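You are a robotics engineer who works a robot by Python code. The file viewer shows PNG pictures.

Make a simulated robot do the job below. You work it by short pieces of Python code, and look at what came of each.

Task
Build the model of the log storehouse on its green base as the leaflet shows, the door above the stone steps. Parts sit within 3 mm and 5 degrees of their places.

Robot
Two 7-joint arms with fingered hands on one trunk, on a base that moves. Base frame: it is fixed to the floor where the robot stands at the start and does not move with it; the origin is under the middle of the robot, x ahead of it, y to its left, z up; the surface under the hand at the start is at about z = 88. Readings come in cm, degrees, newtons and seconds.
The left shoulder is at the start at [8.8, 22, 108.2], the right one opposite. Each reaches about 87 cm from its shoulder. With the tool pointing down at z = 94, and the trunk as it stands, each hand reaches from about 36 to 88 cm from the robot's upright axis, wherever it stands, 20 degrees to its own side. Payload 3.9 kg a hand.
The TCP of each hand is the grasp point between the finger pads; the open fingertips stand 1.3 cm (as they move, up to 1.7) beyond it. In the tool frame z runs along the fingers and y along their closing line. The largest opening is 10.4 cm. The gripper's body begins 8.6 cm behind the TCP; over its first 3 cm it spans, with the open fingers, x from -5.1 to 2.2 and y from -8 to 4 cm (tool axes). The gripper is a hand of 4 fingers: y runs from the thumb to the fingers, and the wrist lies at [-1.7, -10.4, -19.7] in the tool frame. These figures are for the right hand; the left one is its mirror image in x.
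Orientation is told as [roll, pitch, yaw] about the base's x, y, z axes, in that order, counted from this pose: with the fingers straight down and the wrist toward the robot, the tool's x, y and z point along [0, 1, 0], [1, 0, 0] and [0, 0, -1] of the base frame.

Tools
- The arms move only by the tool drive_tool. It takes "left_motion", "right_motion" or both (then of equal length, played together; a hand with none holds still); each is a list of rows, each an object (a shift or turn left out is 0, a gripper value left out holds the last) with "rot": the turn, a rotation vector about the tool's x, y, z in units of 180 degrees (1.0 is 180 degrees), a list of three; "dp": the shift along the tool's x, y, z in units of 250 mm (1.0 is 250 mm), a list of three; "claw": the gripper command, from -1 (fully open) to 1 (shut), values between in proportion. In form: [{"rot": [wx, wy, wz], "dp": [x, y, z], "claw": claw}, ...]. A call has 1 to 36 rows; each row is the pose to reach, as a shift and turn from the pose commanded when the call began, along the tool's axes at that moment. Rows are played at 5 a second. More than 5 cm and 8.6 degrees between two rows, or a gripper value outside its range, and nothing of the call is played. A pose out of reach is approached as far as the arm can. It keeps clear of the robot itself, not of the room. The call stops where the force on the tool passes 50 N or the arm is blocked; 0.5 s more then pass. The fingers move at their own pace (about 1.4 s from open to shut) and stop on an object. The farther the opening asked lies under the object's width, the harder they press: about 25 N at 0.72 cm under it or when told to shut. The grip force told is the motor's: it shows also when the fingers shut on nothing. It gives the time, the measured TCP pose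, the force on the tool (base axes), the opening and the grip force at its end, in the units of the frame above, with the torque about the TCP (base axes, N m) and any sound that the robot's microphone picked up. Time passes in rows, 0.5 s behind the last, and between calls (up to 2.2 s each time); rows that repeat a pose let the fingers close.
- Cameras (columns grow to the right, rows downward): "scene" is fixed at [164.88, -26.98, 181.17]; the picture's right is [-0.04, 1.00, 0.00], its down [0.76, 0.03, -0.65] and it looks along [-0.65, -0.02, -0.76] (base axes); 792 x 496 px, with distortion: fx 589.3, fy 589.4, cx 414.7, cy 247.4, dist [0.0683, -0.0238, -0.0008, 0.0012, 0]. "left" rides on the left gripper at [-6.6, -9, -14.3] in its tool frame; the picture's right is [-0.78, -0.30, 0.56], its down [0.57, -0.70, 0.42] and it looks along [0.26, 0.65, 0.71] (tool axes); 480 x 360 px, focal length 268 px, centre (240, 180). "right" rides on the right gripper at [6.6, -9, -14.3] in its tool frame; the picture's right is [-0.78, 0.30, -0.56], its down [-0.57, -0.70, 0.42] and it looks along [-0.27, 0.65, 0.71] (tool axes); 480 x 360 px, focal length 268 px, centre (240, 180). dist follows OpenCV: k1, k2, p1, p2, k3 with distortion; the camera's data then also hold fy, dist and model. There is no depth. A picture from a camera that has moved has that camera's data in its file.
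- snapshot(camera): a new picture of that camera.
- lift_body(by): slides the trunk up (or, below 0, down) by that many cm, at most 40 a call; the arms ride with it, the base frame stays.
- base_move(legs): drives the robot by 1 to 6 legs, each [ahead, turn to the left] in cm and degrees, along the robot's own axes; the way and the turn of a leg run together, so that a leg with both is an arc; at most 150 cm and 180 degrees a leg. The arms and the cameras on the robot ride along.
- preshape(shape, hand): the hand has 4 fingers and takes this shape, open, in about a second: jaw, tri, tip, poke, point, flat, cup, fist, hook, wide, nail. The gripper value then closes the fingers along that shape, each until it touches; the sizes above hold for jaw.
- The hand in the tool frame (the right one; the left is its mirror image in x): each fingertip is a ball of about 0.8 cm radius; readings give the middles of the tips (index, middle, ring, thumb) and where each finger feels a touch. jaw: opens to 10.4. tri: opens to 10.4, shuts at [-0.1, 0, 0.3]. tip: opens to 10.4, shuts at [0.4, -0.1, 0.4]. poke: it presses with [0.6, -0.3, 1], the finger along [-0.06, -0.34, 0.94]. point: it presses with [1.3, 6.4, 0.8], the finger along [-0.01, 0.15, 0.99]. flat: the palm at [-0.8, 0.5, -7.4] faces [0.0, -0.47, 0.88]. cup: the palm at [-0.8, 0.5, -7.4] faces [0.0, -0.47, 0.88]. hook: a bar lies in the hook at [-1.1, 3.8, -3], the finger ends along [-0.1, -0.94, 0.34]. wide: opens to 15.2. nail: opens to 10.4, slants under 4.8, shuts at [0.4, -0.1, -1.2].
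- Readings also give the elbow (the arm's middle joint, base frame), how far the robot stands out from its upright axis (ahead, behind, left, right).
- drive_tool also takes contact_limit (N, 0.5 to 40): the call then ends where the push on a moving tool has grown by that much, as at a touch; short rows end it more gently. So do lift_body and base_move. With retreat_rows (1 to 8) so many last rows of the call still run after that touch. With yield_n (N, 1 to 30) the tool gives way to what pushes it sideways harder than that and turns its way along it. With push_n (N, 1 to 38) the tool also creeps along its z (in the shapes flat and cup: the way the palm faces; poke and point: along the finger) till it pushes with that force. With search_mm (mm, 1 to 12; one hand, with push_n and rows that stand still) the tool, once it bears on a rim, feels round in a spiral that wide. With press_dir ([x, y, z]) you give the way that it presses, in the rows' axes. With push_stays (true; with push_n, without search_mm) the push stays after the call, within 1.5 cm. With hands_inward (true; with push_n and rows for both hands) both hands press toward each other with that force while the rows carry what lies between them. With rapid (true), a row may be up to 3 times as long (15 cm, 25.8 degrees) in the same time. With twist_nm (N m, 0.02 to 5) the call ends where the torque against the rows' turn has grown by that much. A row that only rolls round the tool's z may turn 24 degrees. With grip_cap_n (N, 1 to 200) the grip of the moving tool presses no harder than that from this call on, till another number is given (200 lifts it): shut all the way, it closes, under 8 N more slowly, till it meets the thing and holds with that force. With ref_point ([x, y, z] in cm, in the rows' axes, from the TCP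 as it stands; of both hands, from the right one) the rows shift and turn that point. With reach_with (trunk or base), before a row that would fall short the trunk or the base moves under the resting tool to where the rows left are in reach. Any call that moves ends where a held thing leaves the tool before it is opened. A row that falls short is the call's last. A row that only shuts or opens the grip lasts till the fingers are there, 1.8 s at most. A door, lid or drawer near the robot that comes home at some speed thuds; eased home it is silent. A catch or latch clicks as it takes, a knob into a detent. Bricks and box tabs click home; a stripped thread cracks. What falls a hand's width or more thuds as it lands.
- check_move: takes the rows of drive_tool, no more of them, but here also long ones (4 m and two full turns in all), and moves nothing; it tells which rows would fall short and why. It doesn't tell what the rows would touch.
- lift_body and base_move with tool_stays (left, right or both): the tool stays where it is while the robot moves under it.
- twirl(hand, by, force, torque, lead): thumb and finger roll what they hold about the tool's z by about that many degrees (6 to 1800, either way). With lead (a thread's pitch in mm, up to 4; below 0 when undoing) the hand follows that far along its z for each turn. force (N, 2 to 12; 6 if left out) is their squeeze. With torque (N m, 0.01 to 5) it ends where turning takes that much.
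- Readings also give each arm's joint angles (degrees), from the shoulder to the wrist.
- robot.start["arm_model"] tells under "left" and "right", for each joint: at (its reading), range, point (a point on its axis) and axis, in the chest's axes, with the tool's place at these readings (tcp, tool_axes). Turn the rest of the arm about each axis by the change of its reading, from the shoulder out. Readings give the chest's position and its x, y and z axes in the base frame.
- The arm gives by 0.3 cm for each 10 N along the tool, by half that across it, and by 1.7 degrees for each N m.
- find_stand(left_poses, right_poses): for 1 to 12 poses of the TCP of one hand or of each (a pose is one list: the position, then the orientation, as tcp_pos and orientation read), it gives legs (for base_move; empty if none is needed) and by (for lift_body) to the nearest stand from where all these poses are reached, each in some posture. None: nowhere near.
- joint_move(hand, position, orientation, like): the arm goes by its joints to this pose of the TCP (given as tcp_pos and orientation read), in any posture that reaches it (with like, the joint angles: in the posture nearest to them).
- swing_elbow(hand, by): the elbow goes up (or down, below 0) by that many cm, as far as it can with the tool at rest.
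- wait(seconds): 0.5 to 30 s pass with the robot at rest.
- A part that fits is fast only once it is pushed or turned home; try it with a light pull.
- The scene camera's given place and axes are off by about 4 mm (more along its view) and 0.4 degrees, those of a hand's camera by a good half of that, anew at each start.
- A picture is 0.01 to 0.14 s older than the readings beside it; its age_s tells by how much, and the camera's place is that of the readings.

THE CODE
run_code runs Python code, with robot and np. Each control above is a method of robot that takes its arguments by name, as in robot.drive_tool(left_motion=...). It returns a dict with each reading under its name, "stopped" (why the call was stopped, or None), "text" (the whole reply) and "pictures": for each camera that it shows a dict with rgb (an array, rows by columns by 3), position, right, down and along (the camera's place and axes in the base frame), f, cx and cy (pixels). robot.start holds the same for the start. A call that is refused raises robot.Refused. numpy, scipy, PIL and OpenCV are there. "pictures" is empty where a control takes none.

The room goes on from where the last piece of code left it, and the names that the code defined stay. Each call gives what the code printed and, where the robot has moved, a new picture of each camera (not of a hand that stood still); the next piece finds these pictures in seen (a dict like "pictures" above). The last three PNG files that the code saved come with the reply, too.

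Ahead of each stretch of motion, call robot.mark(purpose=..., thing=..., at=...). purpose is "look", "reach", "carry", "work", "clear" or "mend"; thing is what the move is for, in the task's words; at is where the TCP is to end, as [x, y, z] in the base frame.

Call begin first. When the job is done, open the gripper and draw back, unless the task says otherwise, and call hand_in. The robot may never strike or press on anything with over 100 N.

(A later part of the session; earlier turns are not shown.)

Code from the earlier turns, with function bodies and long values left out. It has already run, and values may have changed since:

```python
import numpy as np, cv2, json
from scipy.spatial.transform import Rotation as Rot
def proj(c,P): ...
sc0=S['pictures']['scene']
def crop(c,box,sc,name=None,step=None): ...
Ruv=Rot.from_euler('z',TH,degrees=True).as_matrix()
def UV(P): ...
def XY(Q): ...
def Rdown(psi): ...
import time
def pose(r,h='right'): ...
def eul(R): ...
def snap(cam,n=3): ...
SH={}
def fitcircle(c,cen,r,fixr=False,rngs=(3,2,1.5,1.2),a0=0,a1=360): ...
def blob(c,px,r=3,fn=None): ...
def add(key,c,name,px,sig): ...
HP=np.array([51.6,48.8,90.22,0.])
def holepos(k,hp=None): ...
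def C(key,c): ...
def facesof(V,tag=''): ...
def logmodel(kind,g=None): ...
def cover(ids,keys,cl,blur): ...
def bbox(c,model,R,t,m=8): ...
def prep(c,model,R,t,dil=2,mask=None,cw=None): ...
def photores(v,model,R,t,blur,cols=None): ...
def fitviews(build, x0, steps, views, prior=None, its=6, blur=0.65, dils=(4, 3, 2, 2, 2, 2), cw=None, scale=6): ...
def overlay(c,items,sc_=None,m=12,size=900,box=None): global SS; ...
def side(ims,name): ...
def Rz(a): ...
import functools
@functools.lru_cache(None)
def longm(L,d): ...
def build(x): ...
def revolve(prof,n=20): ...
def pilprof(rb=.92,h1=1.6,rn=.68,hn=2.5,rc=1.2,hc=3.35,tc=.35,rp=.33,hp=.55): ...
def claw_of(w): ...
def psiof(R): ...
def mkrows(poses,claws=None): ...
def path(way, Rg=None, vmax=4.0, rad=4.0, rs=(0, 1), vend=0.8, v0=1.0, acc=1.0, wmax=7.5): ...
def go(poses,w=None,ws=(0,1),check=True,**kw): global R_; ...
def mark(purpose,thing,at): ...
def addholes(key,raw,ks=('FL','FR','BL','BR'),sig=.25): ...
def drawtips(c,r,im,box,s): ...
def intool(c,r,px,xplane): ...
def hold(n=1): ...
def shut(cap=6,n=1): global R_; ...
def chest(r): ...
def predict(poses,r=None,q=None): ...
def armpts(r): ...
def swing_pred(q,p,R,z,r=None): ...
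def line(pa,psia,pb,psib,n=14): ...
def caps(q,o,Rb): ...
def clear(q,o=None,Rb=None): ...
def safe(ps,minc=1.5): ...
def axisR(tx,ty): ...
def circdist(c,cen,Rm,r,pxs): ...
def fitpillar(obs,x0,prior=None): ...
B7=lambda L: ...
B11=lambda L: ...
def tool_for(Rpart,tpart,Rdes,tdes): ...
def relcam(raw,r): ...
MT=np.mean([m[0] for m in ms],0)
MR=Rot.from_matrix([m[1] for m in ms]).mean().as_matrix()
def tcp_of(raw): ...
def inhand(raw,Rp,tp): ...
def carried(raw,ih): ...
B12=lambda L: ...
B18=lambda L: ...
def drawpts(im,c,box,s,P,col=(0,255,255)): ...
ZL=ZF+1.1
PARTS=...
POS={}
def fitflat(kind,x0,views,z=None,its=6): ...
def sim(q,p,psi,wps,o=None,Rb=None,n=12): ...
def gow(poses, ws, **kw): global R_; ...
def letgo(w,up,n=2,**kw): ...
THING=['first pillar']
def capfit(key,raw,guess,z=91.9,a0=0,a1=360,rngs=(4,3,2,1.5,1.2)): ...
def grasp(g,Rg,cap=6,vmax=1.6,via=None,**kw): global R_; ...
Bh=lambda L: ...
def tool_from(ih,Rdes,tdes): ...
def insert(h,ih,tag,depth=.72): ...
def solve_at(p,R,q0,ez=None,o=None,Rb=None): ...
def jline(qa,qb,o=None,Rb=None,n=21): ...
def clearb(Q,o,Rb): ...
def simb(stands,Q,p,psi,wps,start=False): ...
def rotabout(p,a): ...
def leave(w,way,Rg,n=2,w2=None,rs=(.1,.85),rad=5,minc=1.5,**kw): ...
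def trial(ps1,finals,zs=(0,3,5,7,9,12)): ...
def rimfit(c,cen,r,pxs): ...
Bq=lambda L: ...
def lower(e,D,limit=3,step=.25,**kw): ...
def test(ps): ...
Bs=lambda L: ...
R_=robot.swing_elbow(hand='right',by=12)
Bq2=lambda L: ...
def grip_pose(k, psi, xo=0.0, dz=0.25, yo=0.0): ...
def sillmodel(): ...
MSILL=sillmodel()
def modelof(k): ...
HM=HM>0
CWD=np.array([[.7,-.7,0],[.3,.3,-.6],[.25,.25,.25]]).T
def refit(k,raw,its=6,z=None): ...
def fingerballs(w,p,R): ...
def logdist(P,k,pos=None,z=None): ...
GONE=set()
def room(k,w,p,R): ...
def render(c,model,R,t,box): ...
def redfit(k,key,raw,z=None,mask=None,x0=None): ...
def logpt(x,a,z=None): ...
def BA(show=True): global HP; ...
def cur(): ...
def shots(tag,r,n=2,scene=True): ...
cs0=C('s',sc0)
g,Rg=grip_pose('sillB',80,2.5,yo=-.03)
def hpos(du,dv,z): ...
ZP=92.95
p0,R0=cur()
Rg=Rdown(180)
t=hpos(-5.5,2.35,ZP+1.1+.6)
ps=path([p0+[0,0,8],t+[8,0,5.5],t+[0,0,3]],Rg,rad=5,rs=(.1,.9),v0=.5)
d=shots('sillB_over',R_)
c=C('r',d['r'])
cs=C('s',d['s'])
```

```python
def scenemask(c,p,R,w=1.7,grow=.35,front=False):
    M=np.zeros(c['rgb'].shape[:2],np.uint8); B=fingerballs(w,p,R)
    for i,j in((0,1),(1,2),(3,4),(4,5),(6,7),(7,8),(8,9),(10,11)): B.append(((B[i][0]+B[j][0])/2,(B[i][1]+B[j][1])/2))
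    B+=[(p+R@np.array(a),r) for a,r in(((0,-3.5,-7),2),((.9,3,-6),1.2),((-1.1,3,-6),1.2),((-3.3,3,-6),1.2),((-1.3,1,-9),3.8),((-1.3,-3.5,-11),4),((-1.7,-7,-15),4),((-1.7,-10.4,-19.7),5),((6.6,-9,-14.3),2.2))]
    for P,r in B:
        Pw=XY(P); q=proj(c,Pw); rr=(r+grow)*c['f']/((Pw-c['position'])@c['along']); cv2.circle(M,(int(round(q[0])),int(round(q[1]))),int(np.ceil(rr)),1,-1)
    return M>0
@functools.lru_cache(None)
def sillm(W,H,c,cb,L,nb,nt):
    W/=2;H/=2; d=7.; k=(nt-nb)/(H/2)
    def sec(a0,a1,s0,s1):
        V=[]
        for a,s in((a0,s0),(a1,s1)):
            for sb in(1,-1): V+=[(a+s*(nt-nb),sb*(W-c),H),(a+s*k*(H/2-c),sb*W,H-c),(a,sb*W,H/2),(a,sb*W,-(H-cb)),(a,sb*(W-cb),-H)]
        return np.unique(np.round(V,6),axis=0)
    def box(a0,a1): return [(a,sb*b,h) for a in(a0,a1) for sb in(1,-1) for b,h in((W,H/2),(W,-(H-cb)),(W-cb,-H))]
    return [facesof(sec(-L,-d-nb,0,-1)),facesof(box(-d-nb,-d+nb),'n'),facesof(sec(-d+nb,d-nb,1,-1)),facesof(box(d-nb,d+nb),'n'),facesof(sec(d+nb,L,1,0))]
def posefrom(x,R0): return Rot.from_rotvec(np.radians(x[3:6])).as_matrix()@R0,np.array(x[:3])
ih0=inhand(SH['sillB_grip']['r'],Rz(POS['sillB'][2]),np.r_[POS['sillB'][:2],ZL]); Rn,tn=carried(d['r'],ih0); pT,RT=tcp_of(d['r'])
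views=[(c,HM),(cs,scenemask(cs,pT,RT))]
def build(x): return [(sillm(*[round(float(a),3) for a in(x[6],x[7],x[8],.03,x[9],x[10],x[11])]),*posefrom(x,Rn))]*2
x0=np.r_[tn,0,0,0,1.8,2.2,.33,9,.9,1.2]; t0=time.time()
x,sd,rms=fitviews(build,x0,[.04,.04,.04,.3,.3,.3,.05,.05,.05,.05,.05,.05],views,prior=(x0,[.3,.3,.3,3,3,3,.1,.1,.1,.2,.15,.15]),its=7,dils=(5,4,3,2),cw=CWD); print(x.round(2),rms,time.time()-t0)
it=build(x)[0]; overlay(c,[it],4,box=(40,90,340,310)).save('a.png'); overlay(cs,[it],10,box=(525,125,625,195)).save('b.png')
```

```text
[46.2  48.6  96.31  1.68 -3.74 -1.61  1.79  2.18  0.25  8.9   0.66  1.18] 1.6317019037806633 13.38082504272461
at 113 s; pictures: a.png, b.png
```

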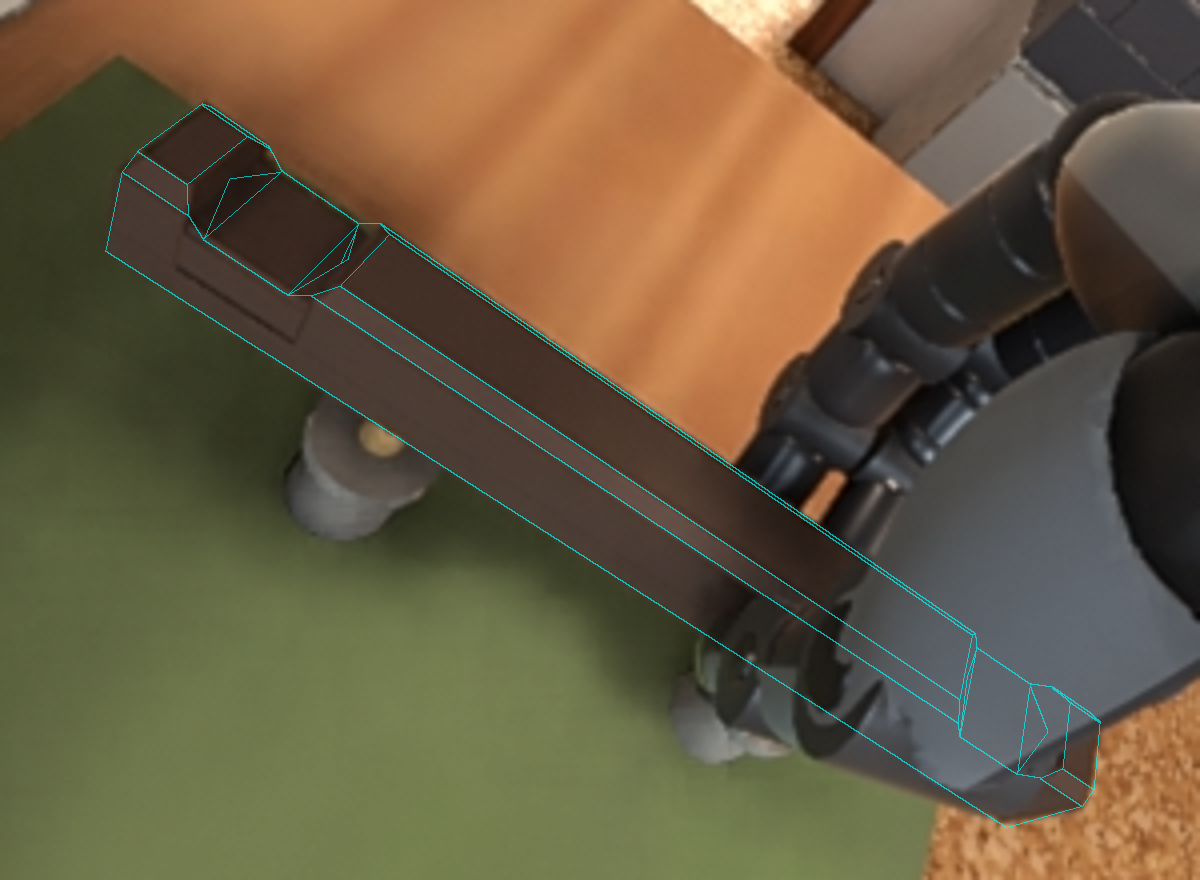

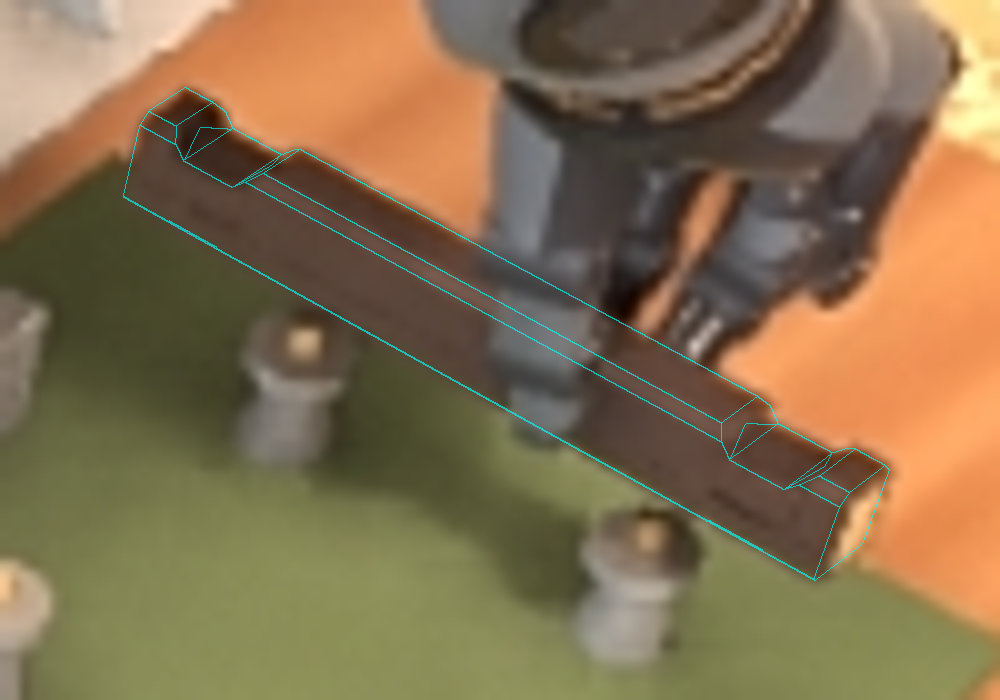

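```python
@functools.lru_cache(None)
def logm(L,d,sill=False,W=1.8,H=2.2,c=.3,nb=.96,cn=.27):
    W/=2;H/=2
    def sec(a0,a1,s0,s1):
        V=[]
        for a,s in((a0,s0),(a1,s1)):
            for sb in(1,-1):
                V+=[(a+s*cn,sb*(W-c),H),(a,sb*W,H-c)]
                V+=[(a,sb*W,-H)] if sill else [(a+s*cn,sb*(W-c),-H),(a,sb*W,-(H-c))]
        return np.array(V)
    def box(a0,a1): return [(a,sb*W,h) for a in(a0,a1) for sb in(1,-1) for h in(H/2,-H if sill else -H/2)]
    return [facesof(sec(-L,-d-nb,0,-1)),facesof(box(-d-nb,-d+nb),'n'),facesof(sec(-d+nb,d-nb,1,-1)),facesof(box(d-nb,d+nb),'n'),facesof(sec(d+nb,L,1,0))]
def build(x): return [(logm(round(x[6],3),7.,True,nb=round(x[7],3),c=round(x[8],3),cn=round(x[9],3)),*posefrom(x,Rn))]*2
x0=np.r_[x[:6],8.95,.96,.3,.27]
x,sd,rms=fitviews(build,x0,[.04,.04,.04,.3,.3,.3,.05,.05,.05,.05],views,prior=(x0,[.3,.3,.3,3,3,3,.1,.1,.1,.1]),its=6,dils=(3,2),cw=CWD); print(x.round(2),rms)
it=build(x)[0]; overlay(c,[it],4,box=(40,90,340,310)).save('a.png'); overlay(cs,[it],10,box=(525,125,625,195)).save('b.png')
print('in tool',inhand(d['r'],it[1],it[2])[1].round(2),np.degrees(Rot.from_matrix(inhand(d['r'],it[1],it[2])[0]@ih0[0].T).as_rotvec()).round(1),ih0[1].round(2))
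print('FL cap in hand cam',fitcircle(c,holepos('FL')*[1,1,0]+[0,0,ZP],1.2,True,a0=-130,a1=50)[0].round(2),holepos('FL').round(2))
```

```text
[46.13 48.59 96.23  1.91 -2.99 -1.75  8.93  0.95  0.26  0.24] 1.6720251174795173
in tool [ 2.34 -0.04  0.63] [ 3.  -1.9  1.8] [2.36 0.08 0.54]
FL cap in hand cam [46.06 44.37  1.2 ] [46.08 44.33 90.34]
at 113 s; pictures: a.png, b.png
```

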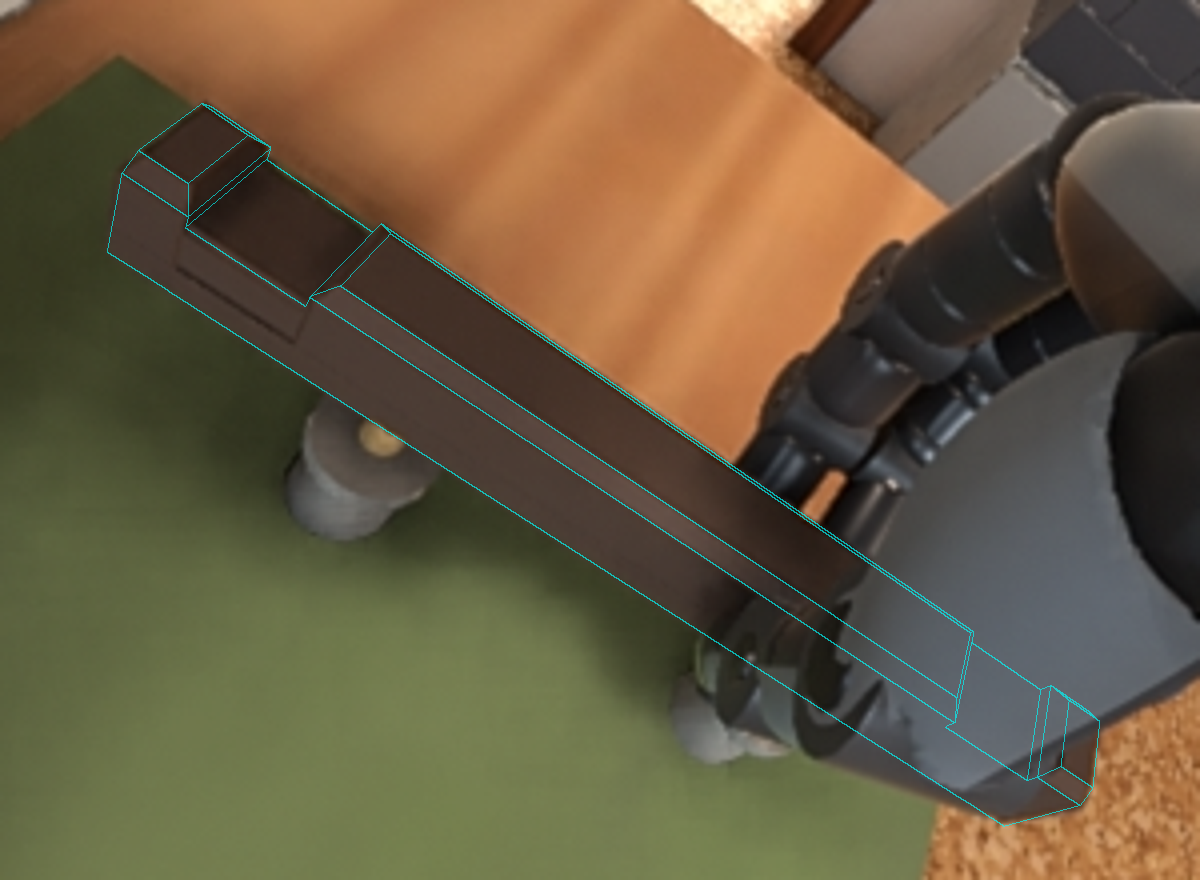

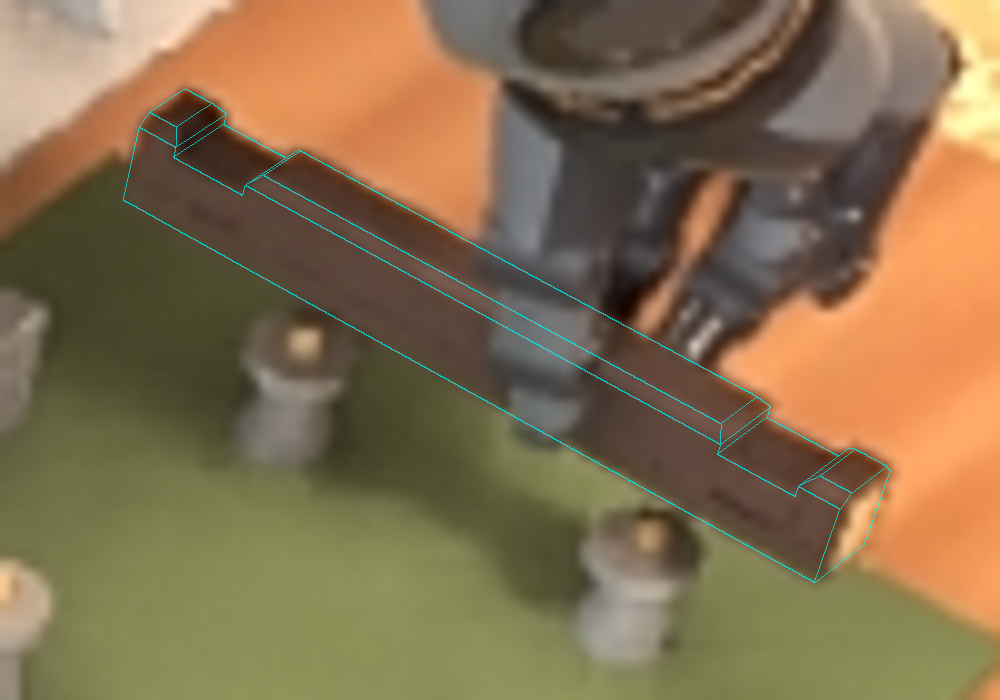

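```python
MSILL=logm(8.95,7.,True,c=.28,cn=.25); ML=logm(8.95,7.,False,c=.28,cn=.25); MS=logm(7.45,5.5,False,c=.28,cn=.25)
def fit_held(model,d,ih0,views='rs',its=6,dils=(5,4,3,2),pri=(.3,.3,.3,3,3,3),show=True,cw=None,smask=None,rmask=None):
    c=C('r',d['r']); cs=C('s',d['s']); Rn,tn=carried(d['r'],ih0); pT,RT=tcp_of(d['r'])
    V=[]
    if 'r' in views: V.append((c,HM if rmask is None else HM|rmask))
    if 's' in views: V.append((cs,scenemask(cs,pT,RT) if smask is None else scenemask(cs,pT,RT)|smask))
    def build(x): return [(model,Rot.from_rotvec(RT@np.radians(x[3:6])).as_matrix()@Rn,tn+RT@x[:3])]*len(V)
    x,sd,rms=fitviews(build,np.zeros(6),[.04,.04,.04,.4,.3,.3],V,prior=(np.zeros(6),pri),its=its,dils=dils,cw=CWD if cw is None else cw)
    it=build(x)[0]; ih=inhand(d['r'],it[1],it[2]); print('fit change (tool axes)',x.round(2),'rms %.1f'%rms,'in tool',ih[1].round(2))
    if show: side([overlay(c,[it],size=900),overlay(cs,[it],size=700)],'a.png')
    return ih,it
def target(du,dv,z,ih,yaw):
    # the part's wanted pose, in whichever half turn it now has
    p0,R0=cur(); Rn=R0@ih[0]; a=np.degrees(np.arctan2(Rn[1,0],Rn[0,0])); a2=yaw+HP[3]+180*np.round((a-yaw)/180)
    return Rz(a2),hpos(du,dv,z)
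def offs(it,Rd,td):
    rv=np.degrees(Rot.from_matrix(it[1]@Rd.T).as_rotvec()); print('part - place: shift',(it[2]-td).round(2),'turn about u,v,z',rv.round(1)); return it[2]-td,rv
ih=inhand(d['r'],it[1],it[2]); Rd,td=target(-5.5,0,ZP+1.1,ih,90)
pg,Rg=tool_from(ih,Rd,td+[0,0,.8])
go(path([pg],Rg,vmax=.6,v0=.4,vend=.25,wmax=1.5),contact_limit=3)
d=shots('sillB_b',R_); ih2,it=fit_held(MSILL,d,ih,dils=(3,2),its=4); offs(it,Rd,td)
```

```text
t 113.9 stop None | uv [45.92 51.27 95.27] ori [2.0, -3.2, 139.0] psi 181.6 F [-0.7, -0.1, -0.5] w 1.49 gf 7.0 
   q [40.2, 46.8, -26.8, 52.7, 88.5, -58.9, -52.4] elbow [ 78.  26. 122.] base [38.39, -64.92, 97.4] chest [38.58, -65.07, 134.65]
   tips [[0.78, 1.55, 0.39], [-1.13, 1.35, 0.34], [-3.02, -0.57, -6.3], [0.1, -1.63, 0.29]] {'right_touch': [[0.71, 0.91, 0.37], [-1.13, 0.84, 0.29], None, [-0.02, -0.98, 0.3]]} torque [0.0, -0.02, 0.02]
fit change (tool axes) [ 0.02  0.09  0.16 -0.02 -0.15 -0.06] rms 1.6 in tool [2.37 0.05 0.79]
part - place: shift [-0.11  0.07  0.58] turn about u,v,z [ 0.1 -0.1 -0. ]
at 114 s; pictures: scene, right, a.png
```

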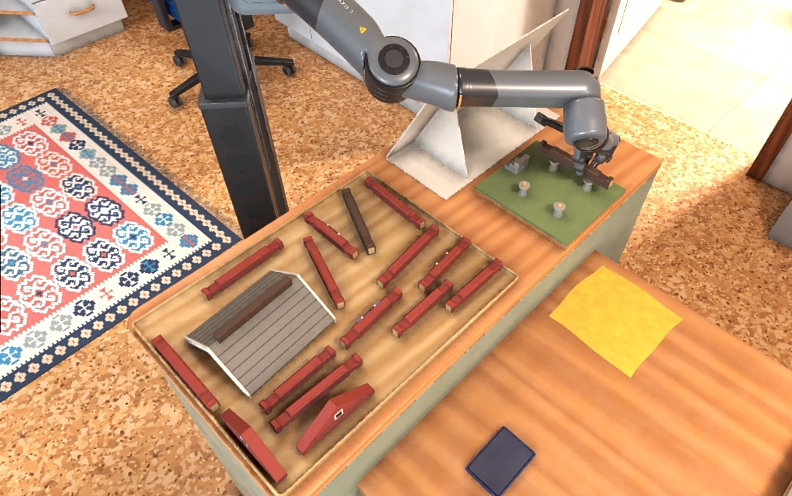

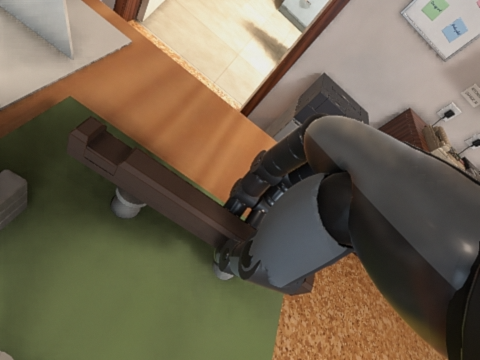

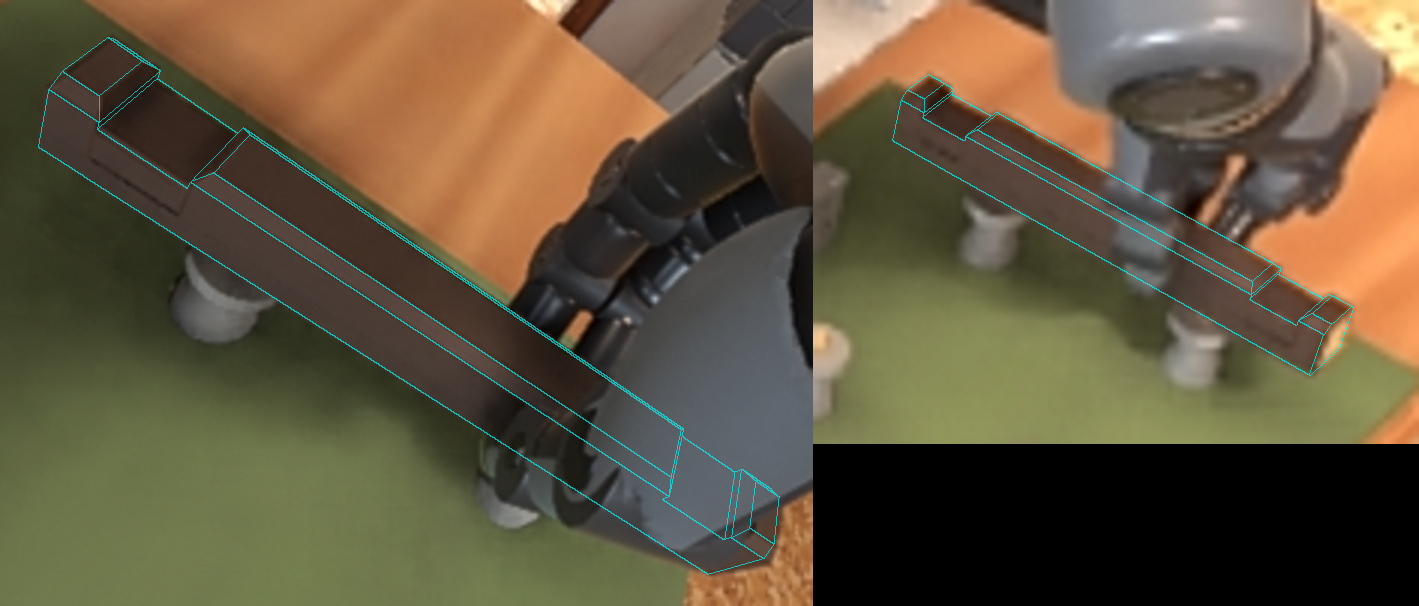

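```python
Rn,tn=carried(d['r'],ih); print((tn-td).round(2))
lower([.04,-.05],.85,limit=3,step=.2)
d=shots('sillB_c',R_); Rn,tn=carried(d['r'],ih); print('by the hand',(tn-td).round(2))
ih2,it=fit_held(MSILL,d,ih,dils=(3,2),its=4,pri=(.1,.03,.1,2,2,2)); offs(it,Rd,td)
crop(d['s'],(525,130,625,200),10).save('b.png')
```

```text
[-0.01  0.1   0.73]
t 115.7 stop stopped in row 5 (right hand): the force on the tool changed by as much as was asked; the commanded pose now lies on the row's line, as far along as the tool got | uv [46.03 51.32 94.71] ori [1.8, -3.0, 139.0] psi 181.6 F [-0.5, 0.1, 0.9] w 1.5 gf 7.5 
   q [40.5, 46.1, -26.8, 51.2, 88.5, -58.7, -53.4] elbow [ 77.  26. 122.] base [38.39, -64.92, 97.4] chest [38.57, -65.13, 134.65]
   tips [[0.78, 1.55, 0.39], [-1.13, 1.35, 0.34], [-3.02, -0.57, -6.3], [0.1, -1.63, 0.29]] {'right_touch': [[0.73, 0.87, 0.23], [-1.1, 0.81, 0.29], None, [0.01, -0.86, 0.26]]} torque [0.02, -0.05, -0.01]
went [ 0.03  0.06 -0.61]
by the hand [0.03 0.16 0.12]
fit change (tool axes) [ 0.    0.05  0.04  1.19 -0.12  0.15] rms 1.6 in tool [2.35 0.01 0.67]
part - place: shift [-0.02  0.15  0.09] turn about u,v,z [ 0.2 -1.4 -0.2]
at 116 s; pictures: scene, right, a.png, b.png
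```

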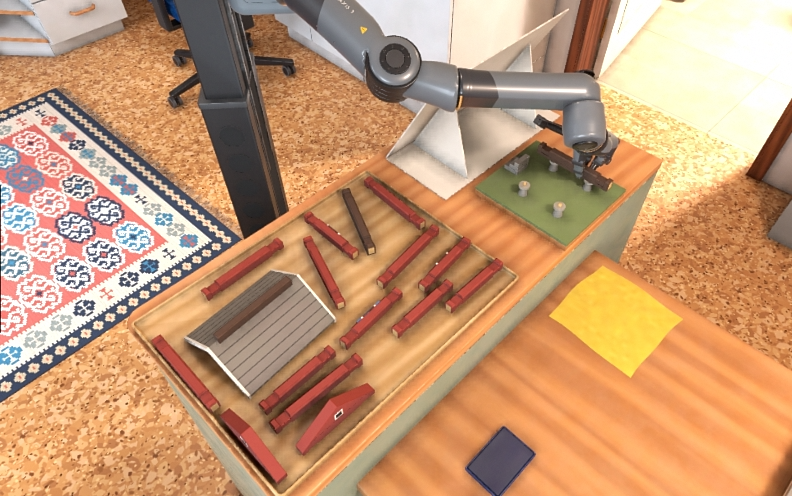

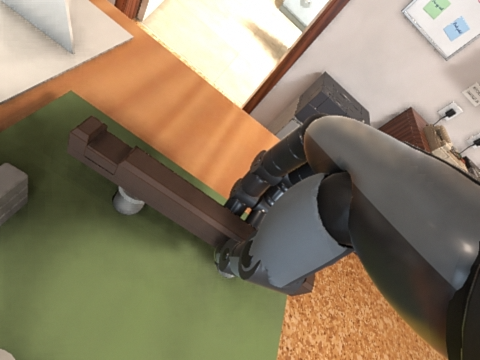

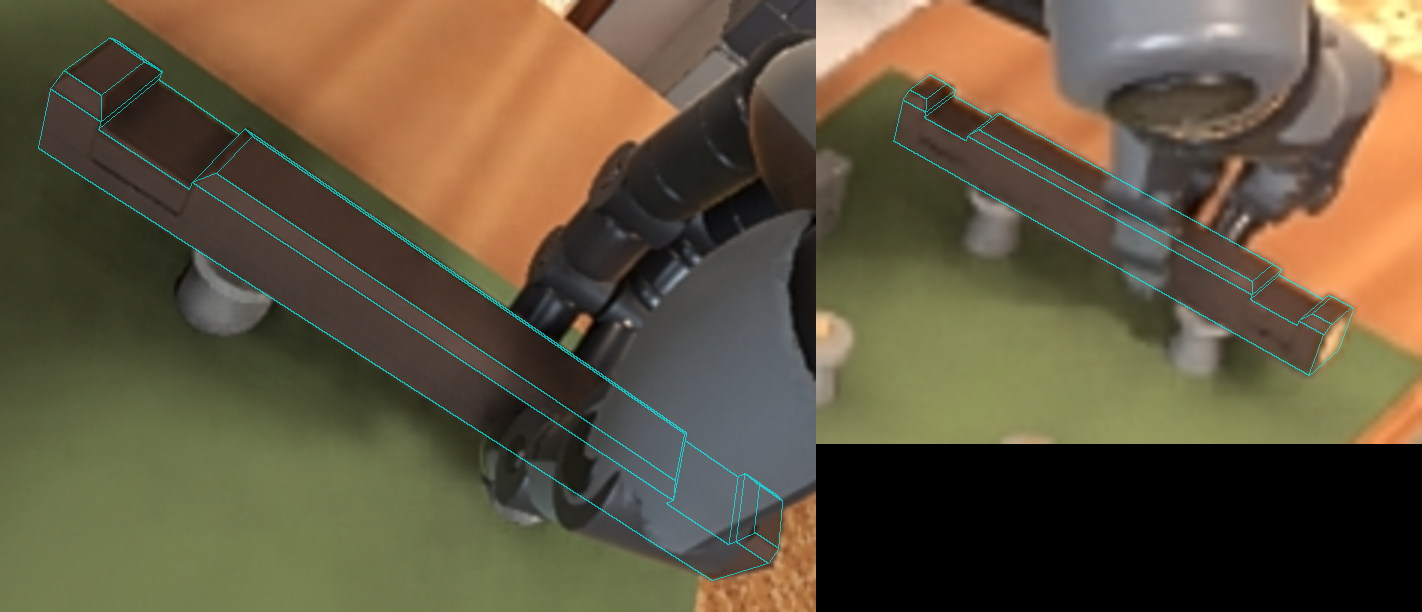

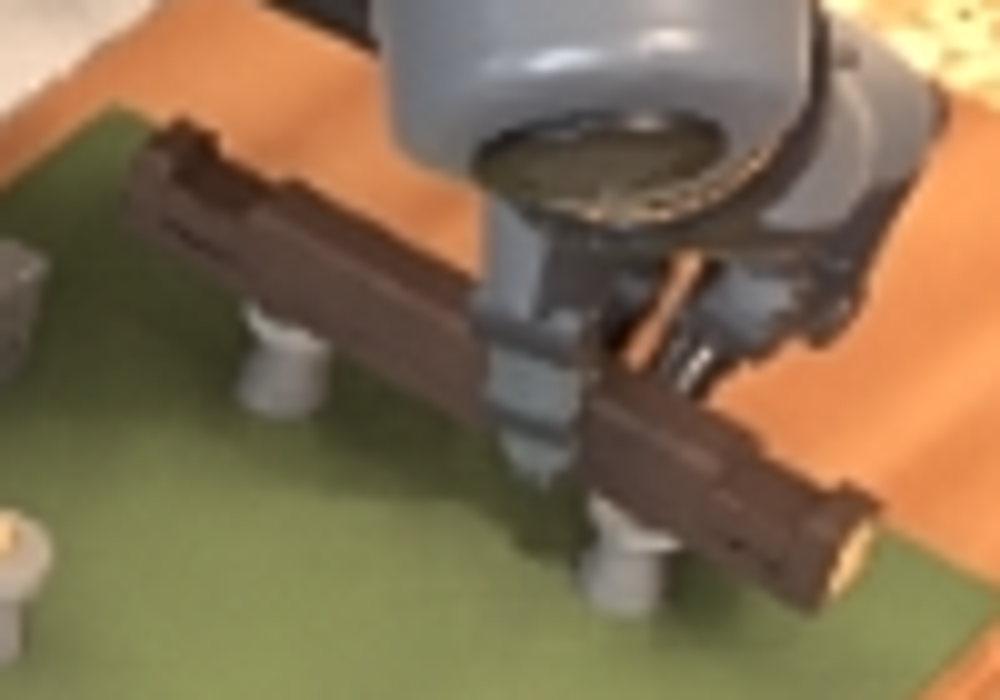

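```python
p0,R0=cur(); mark('work',THING[0],p0+[0,-.1,-.15])
go([(p0+[0,-.1,-z],R0) for z in(.03,.14,.25)],contact_limit=4); print((cur()[0]-p0).round(2))
d=shots('sillB_d',R_); Rn,tn=carried(d['r'],ih); print('by the hand',(tn-td).round(2))
ih2,it=fit_held(MSILL,d,ih,dils=(3,2),its=4,pri=(.1,.03,.1,2,2,2)); offs(it,Rd,td)
```

```text
t 116.7 stop None | uv [45.96 51.33 94.67] ori [1.8, -3.1, 139.1] psi 181.7 F [-0.1, 0.1, 3.4] w 1.4 gf 6.7 
   q [40.6, 46.0, -26.8, 51.0, 88.4, -58.6, -53.6] elbow [ 77.  26. 122.] base [38.39, -64.92, 97.4] chest [38.58, -65.11, 134.65]
   tips [[0.78, 1.55, 0.39], [-1.08, 1.39, 0.38], [-3.03, -0.41, -6.45], [0.03, -1.51, 0.31]] {'right_touch': [[0.75, 0.91, 0.32], [-1.07, 0.94, 0.26], None, [0.07, -0.83, 0.28]]} torque [-0.03, 0.01, 0.02]
[-0.07  0.02 -0.07]
by the hand [-0.04  0.18  0.05]
fit change (tool axes) [-0.01 -0.01 -0.09  2.35 -0.26  0.2 ] rms 1.6 in tool [ 2.34 -0.05  0.54]
part - place: shift [-0.03  0.19  0.13] turn about u,v,z [ 0.4 -2.6 -0.2]
at 117 s; pictures: scene, a.png
```

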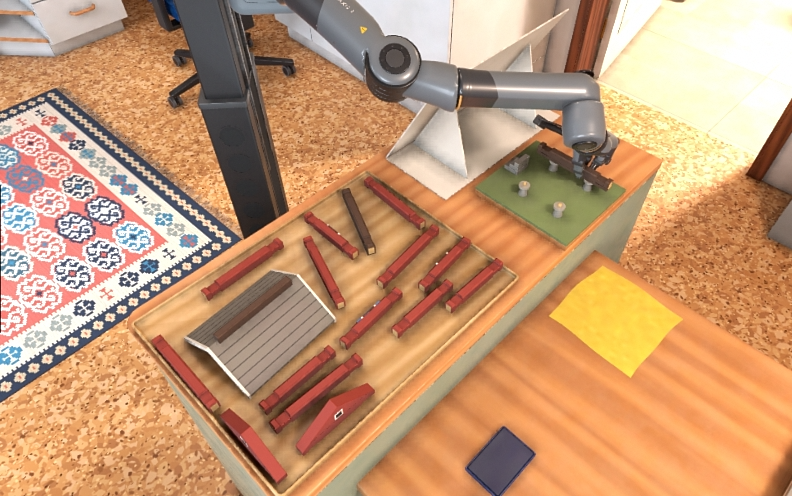

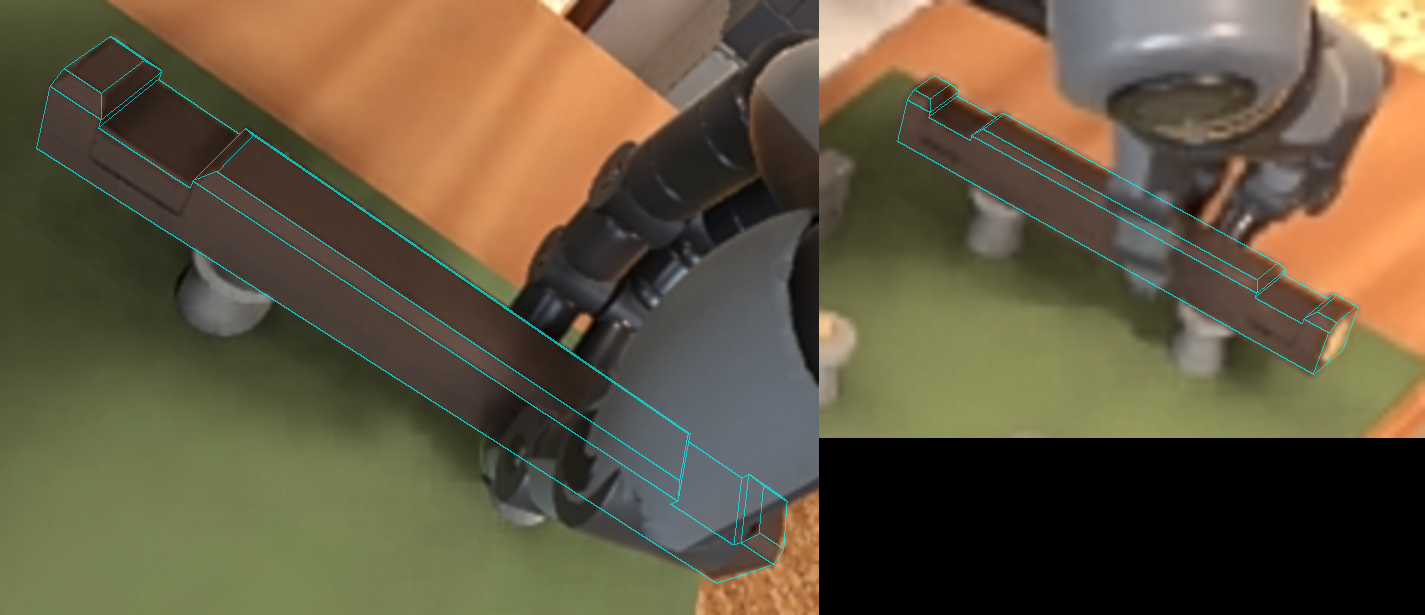

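```python
p0,R0=cur()
go([(p0+np.array(a),R0) for a in([0,-.05,.2],[0,-.2,.2],[0,-.2,.1])],contact_limit=4); print((cur()[0]-p0).round(2))
d=shots('sillB_e',R_); Rn,tn=carried(d['r'],ih); print('by the hand',(tn-td).round(2))
ih2,it=fit_held(MSILL,d,ih,dils=(3,2),its=4,pri=(.1,.03,.1,2,2,2)); offs(it,Rd,td)
```

```text
t 117.7 stop None | uv [46.07 51.05 94.69] ori [1.8, -3.1, 139.1] psi 181.7 F [0.3, 0.7, 2.3] w 1.39 gf 6.8 
   q [39.5, 46.5, -26.7, 53.0, 88.1, -58.4, -52.4] elbow [ 78.  26. 122.] base [38.39, -64.92, 97.4] chest [38.6, -65.1, 134.65]
   tips [[0.78, 1.55, 0.39], [-1.08, 1.39, 0.38], [-3.03, -0.41, -6.45], [0.0, -1.63, 0.39]] {'right_touch': [[0.8, 0.93, 0.25], [-1.11, 0.79, 0.39], None, [-0.1, -0.88, 0.29]]} torque [-0.02, 0.0, 0.01]
[ 0.15 -0.35  0.07]
by the hand [ 0.11 -0.17  0.12]
fit change (tool axes) [-0.    0.08  0.07  2.29  0.25 -0.15] rms 1.6 in tool [2.34 0.04 0.7 ]
part - place: shift [ 0.02 -0.17  0.05] turn about u,v,z [-0.1 -2.5  0.2]
at 118 s; pictures: scene, a.png
```

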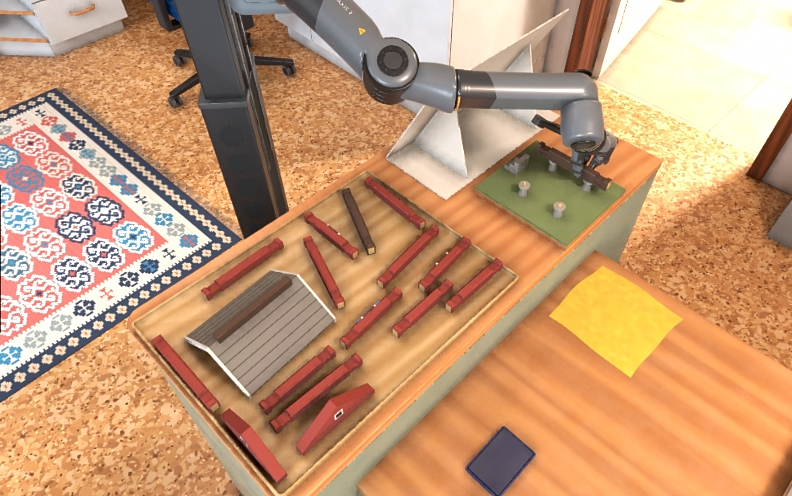

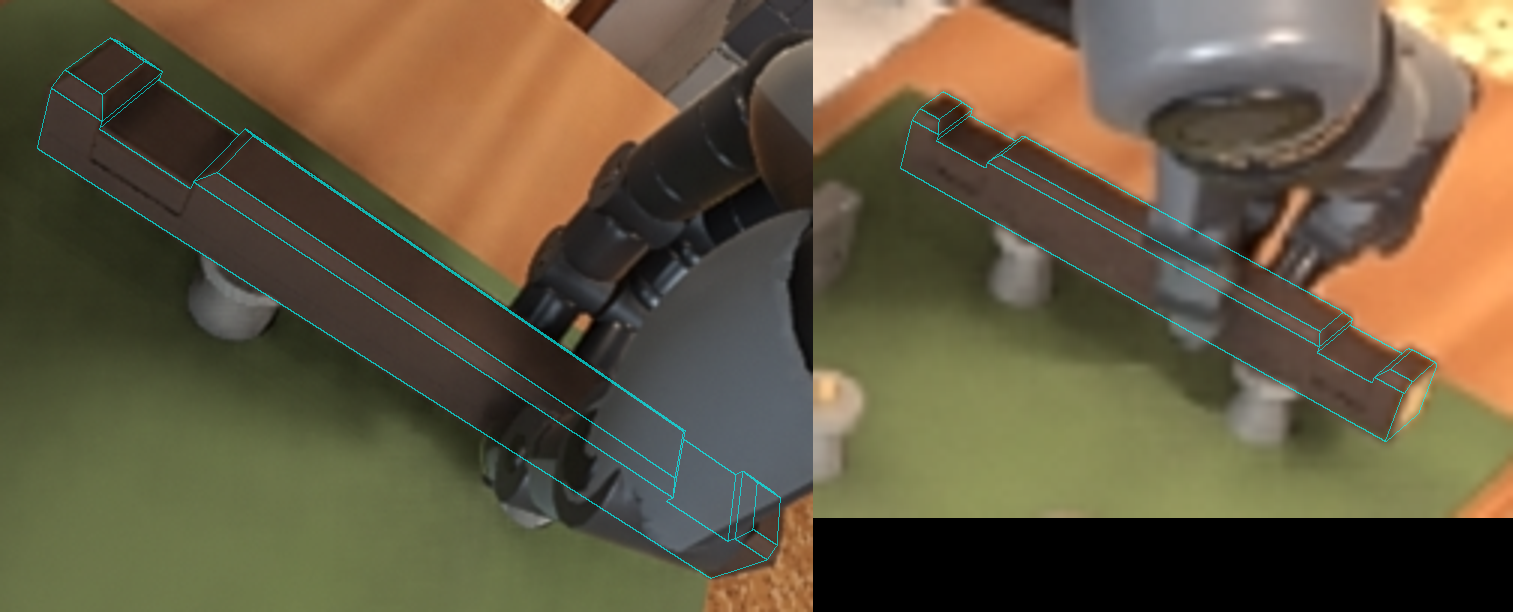

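```python
def leave(w,way,Rg,n=2,w2=None,rs=(.1,.85),rad=5,minc=1.5,pre=(),dry=False,**kw):
    p0,R0=cur(); pre=[(p0+np.array(a),R0) for a in pre]; p1=pre[-1][0] if pre else p0
    ps=pre+[(p1,R0)]*n+[(p+(p1-p0)*max(0,1-i/5),R) for i,(p,R) in enumerate(path([p0+[0,0,way[0]]]+list(way[1:]),Rg,v0=.5,rs=rs,rad=rad,**kw))]
    if dry: return test(ps)
    safe(ps,minc); k=len(ps); m=len(pre)+n
    ws=list(np.interp(np.arange(k),[m+4,max(m+5,k-5)],[w,w if w2 is None else w2])); ws[:len(pre)]=[0]*len(pre)
    gow(ps,ws)
g,Rg=grip_pose('sillA',155,0,yo=-.03); print(g,room('sillA',2.8,g,Rg))
THING[0]='second sill log'; mark('reach',THING[0],g)
leave(2.8,[7,[75,42,100],g+[0,3,7],g+[0,0,4]],Rg,rs=(.15,.9),rad=6,pre=([0,.15,.08],[0,.15,.08]))
d=shots('sillA_hover',R_); print('tcp',cur()[0].round(2),'aim',(g+[0,0,4]).round(2))
c=C('r',d['r']); cs=C('s',d['s'])
overlay(c,[(modelof(k),Rz(POS[k][2]),np.r_[POS[k][:2],ZL]) for k in('sillA','longB','doorB')],4,box=(0,80,340,360)).save('a.png')
def check_placed(model,Rd,td,cs,mask=None,pri=(.3,.3,.02,1,.5,2),cw=None):
    b=lambda x:[(model,Rot.from_rotvec(np.radians(x[3:6])).as_matrix()@Rd,td+x[:3])]
    x,sd,rms=fitviews(b,np.zeros(6),[.05,.05,.05,.4,.4,.4],[(cs,mask)],prior=(np.zeros(6),pri),its=5,dils=(3,2),cw=CWD if cw is None else cw); print('placed: shift',x[:3].round(2),'turn',x[3:].round(1),'rms %.1f'%rms); return b(x)[0]
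itL=check_placed(MSILL,Rd,td,cs); overlay(cs,[itL],10).save('b.png')
```

```text
[87.10623357 24.39945827 90.31      ] {}
pred q [-63.  22.  31. 135.  72. -56. -46.] err 0.4 clear 3.3 rows 22 max dq 13.0
t 123.2 stop None | uv [86.92 24.42 93.9 ] ori [0.1, -0.3, 112.8] psi 155.4 F [-0.3, 0.2, 1.1] w 2.72 gf 0.1 
   q [-57.8, 14.4, 32.8, 134.5, 69.0, -62.6, -49.0] elbow [104. -12. 119.] base [38.39, -64.92, 97.4] chest [38.49, -65.02, 134.85]
   tips [[0.85, 2.23, 0.38], [-1.07, 2.19, 0.35], [-3.0, -0.7, -5.38], [0.08, -2.25, 0.33]] {}
tcp [86.99 24.4  93.92] aim [87.11 24.4  94.31]
placed: shift [-0.08 -0.1   0.02] turn [-0.2 -1.4 -0.2] rms 1.9
at 123 s; pictures: scene, right, a.png, b.png
```

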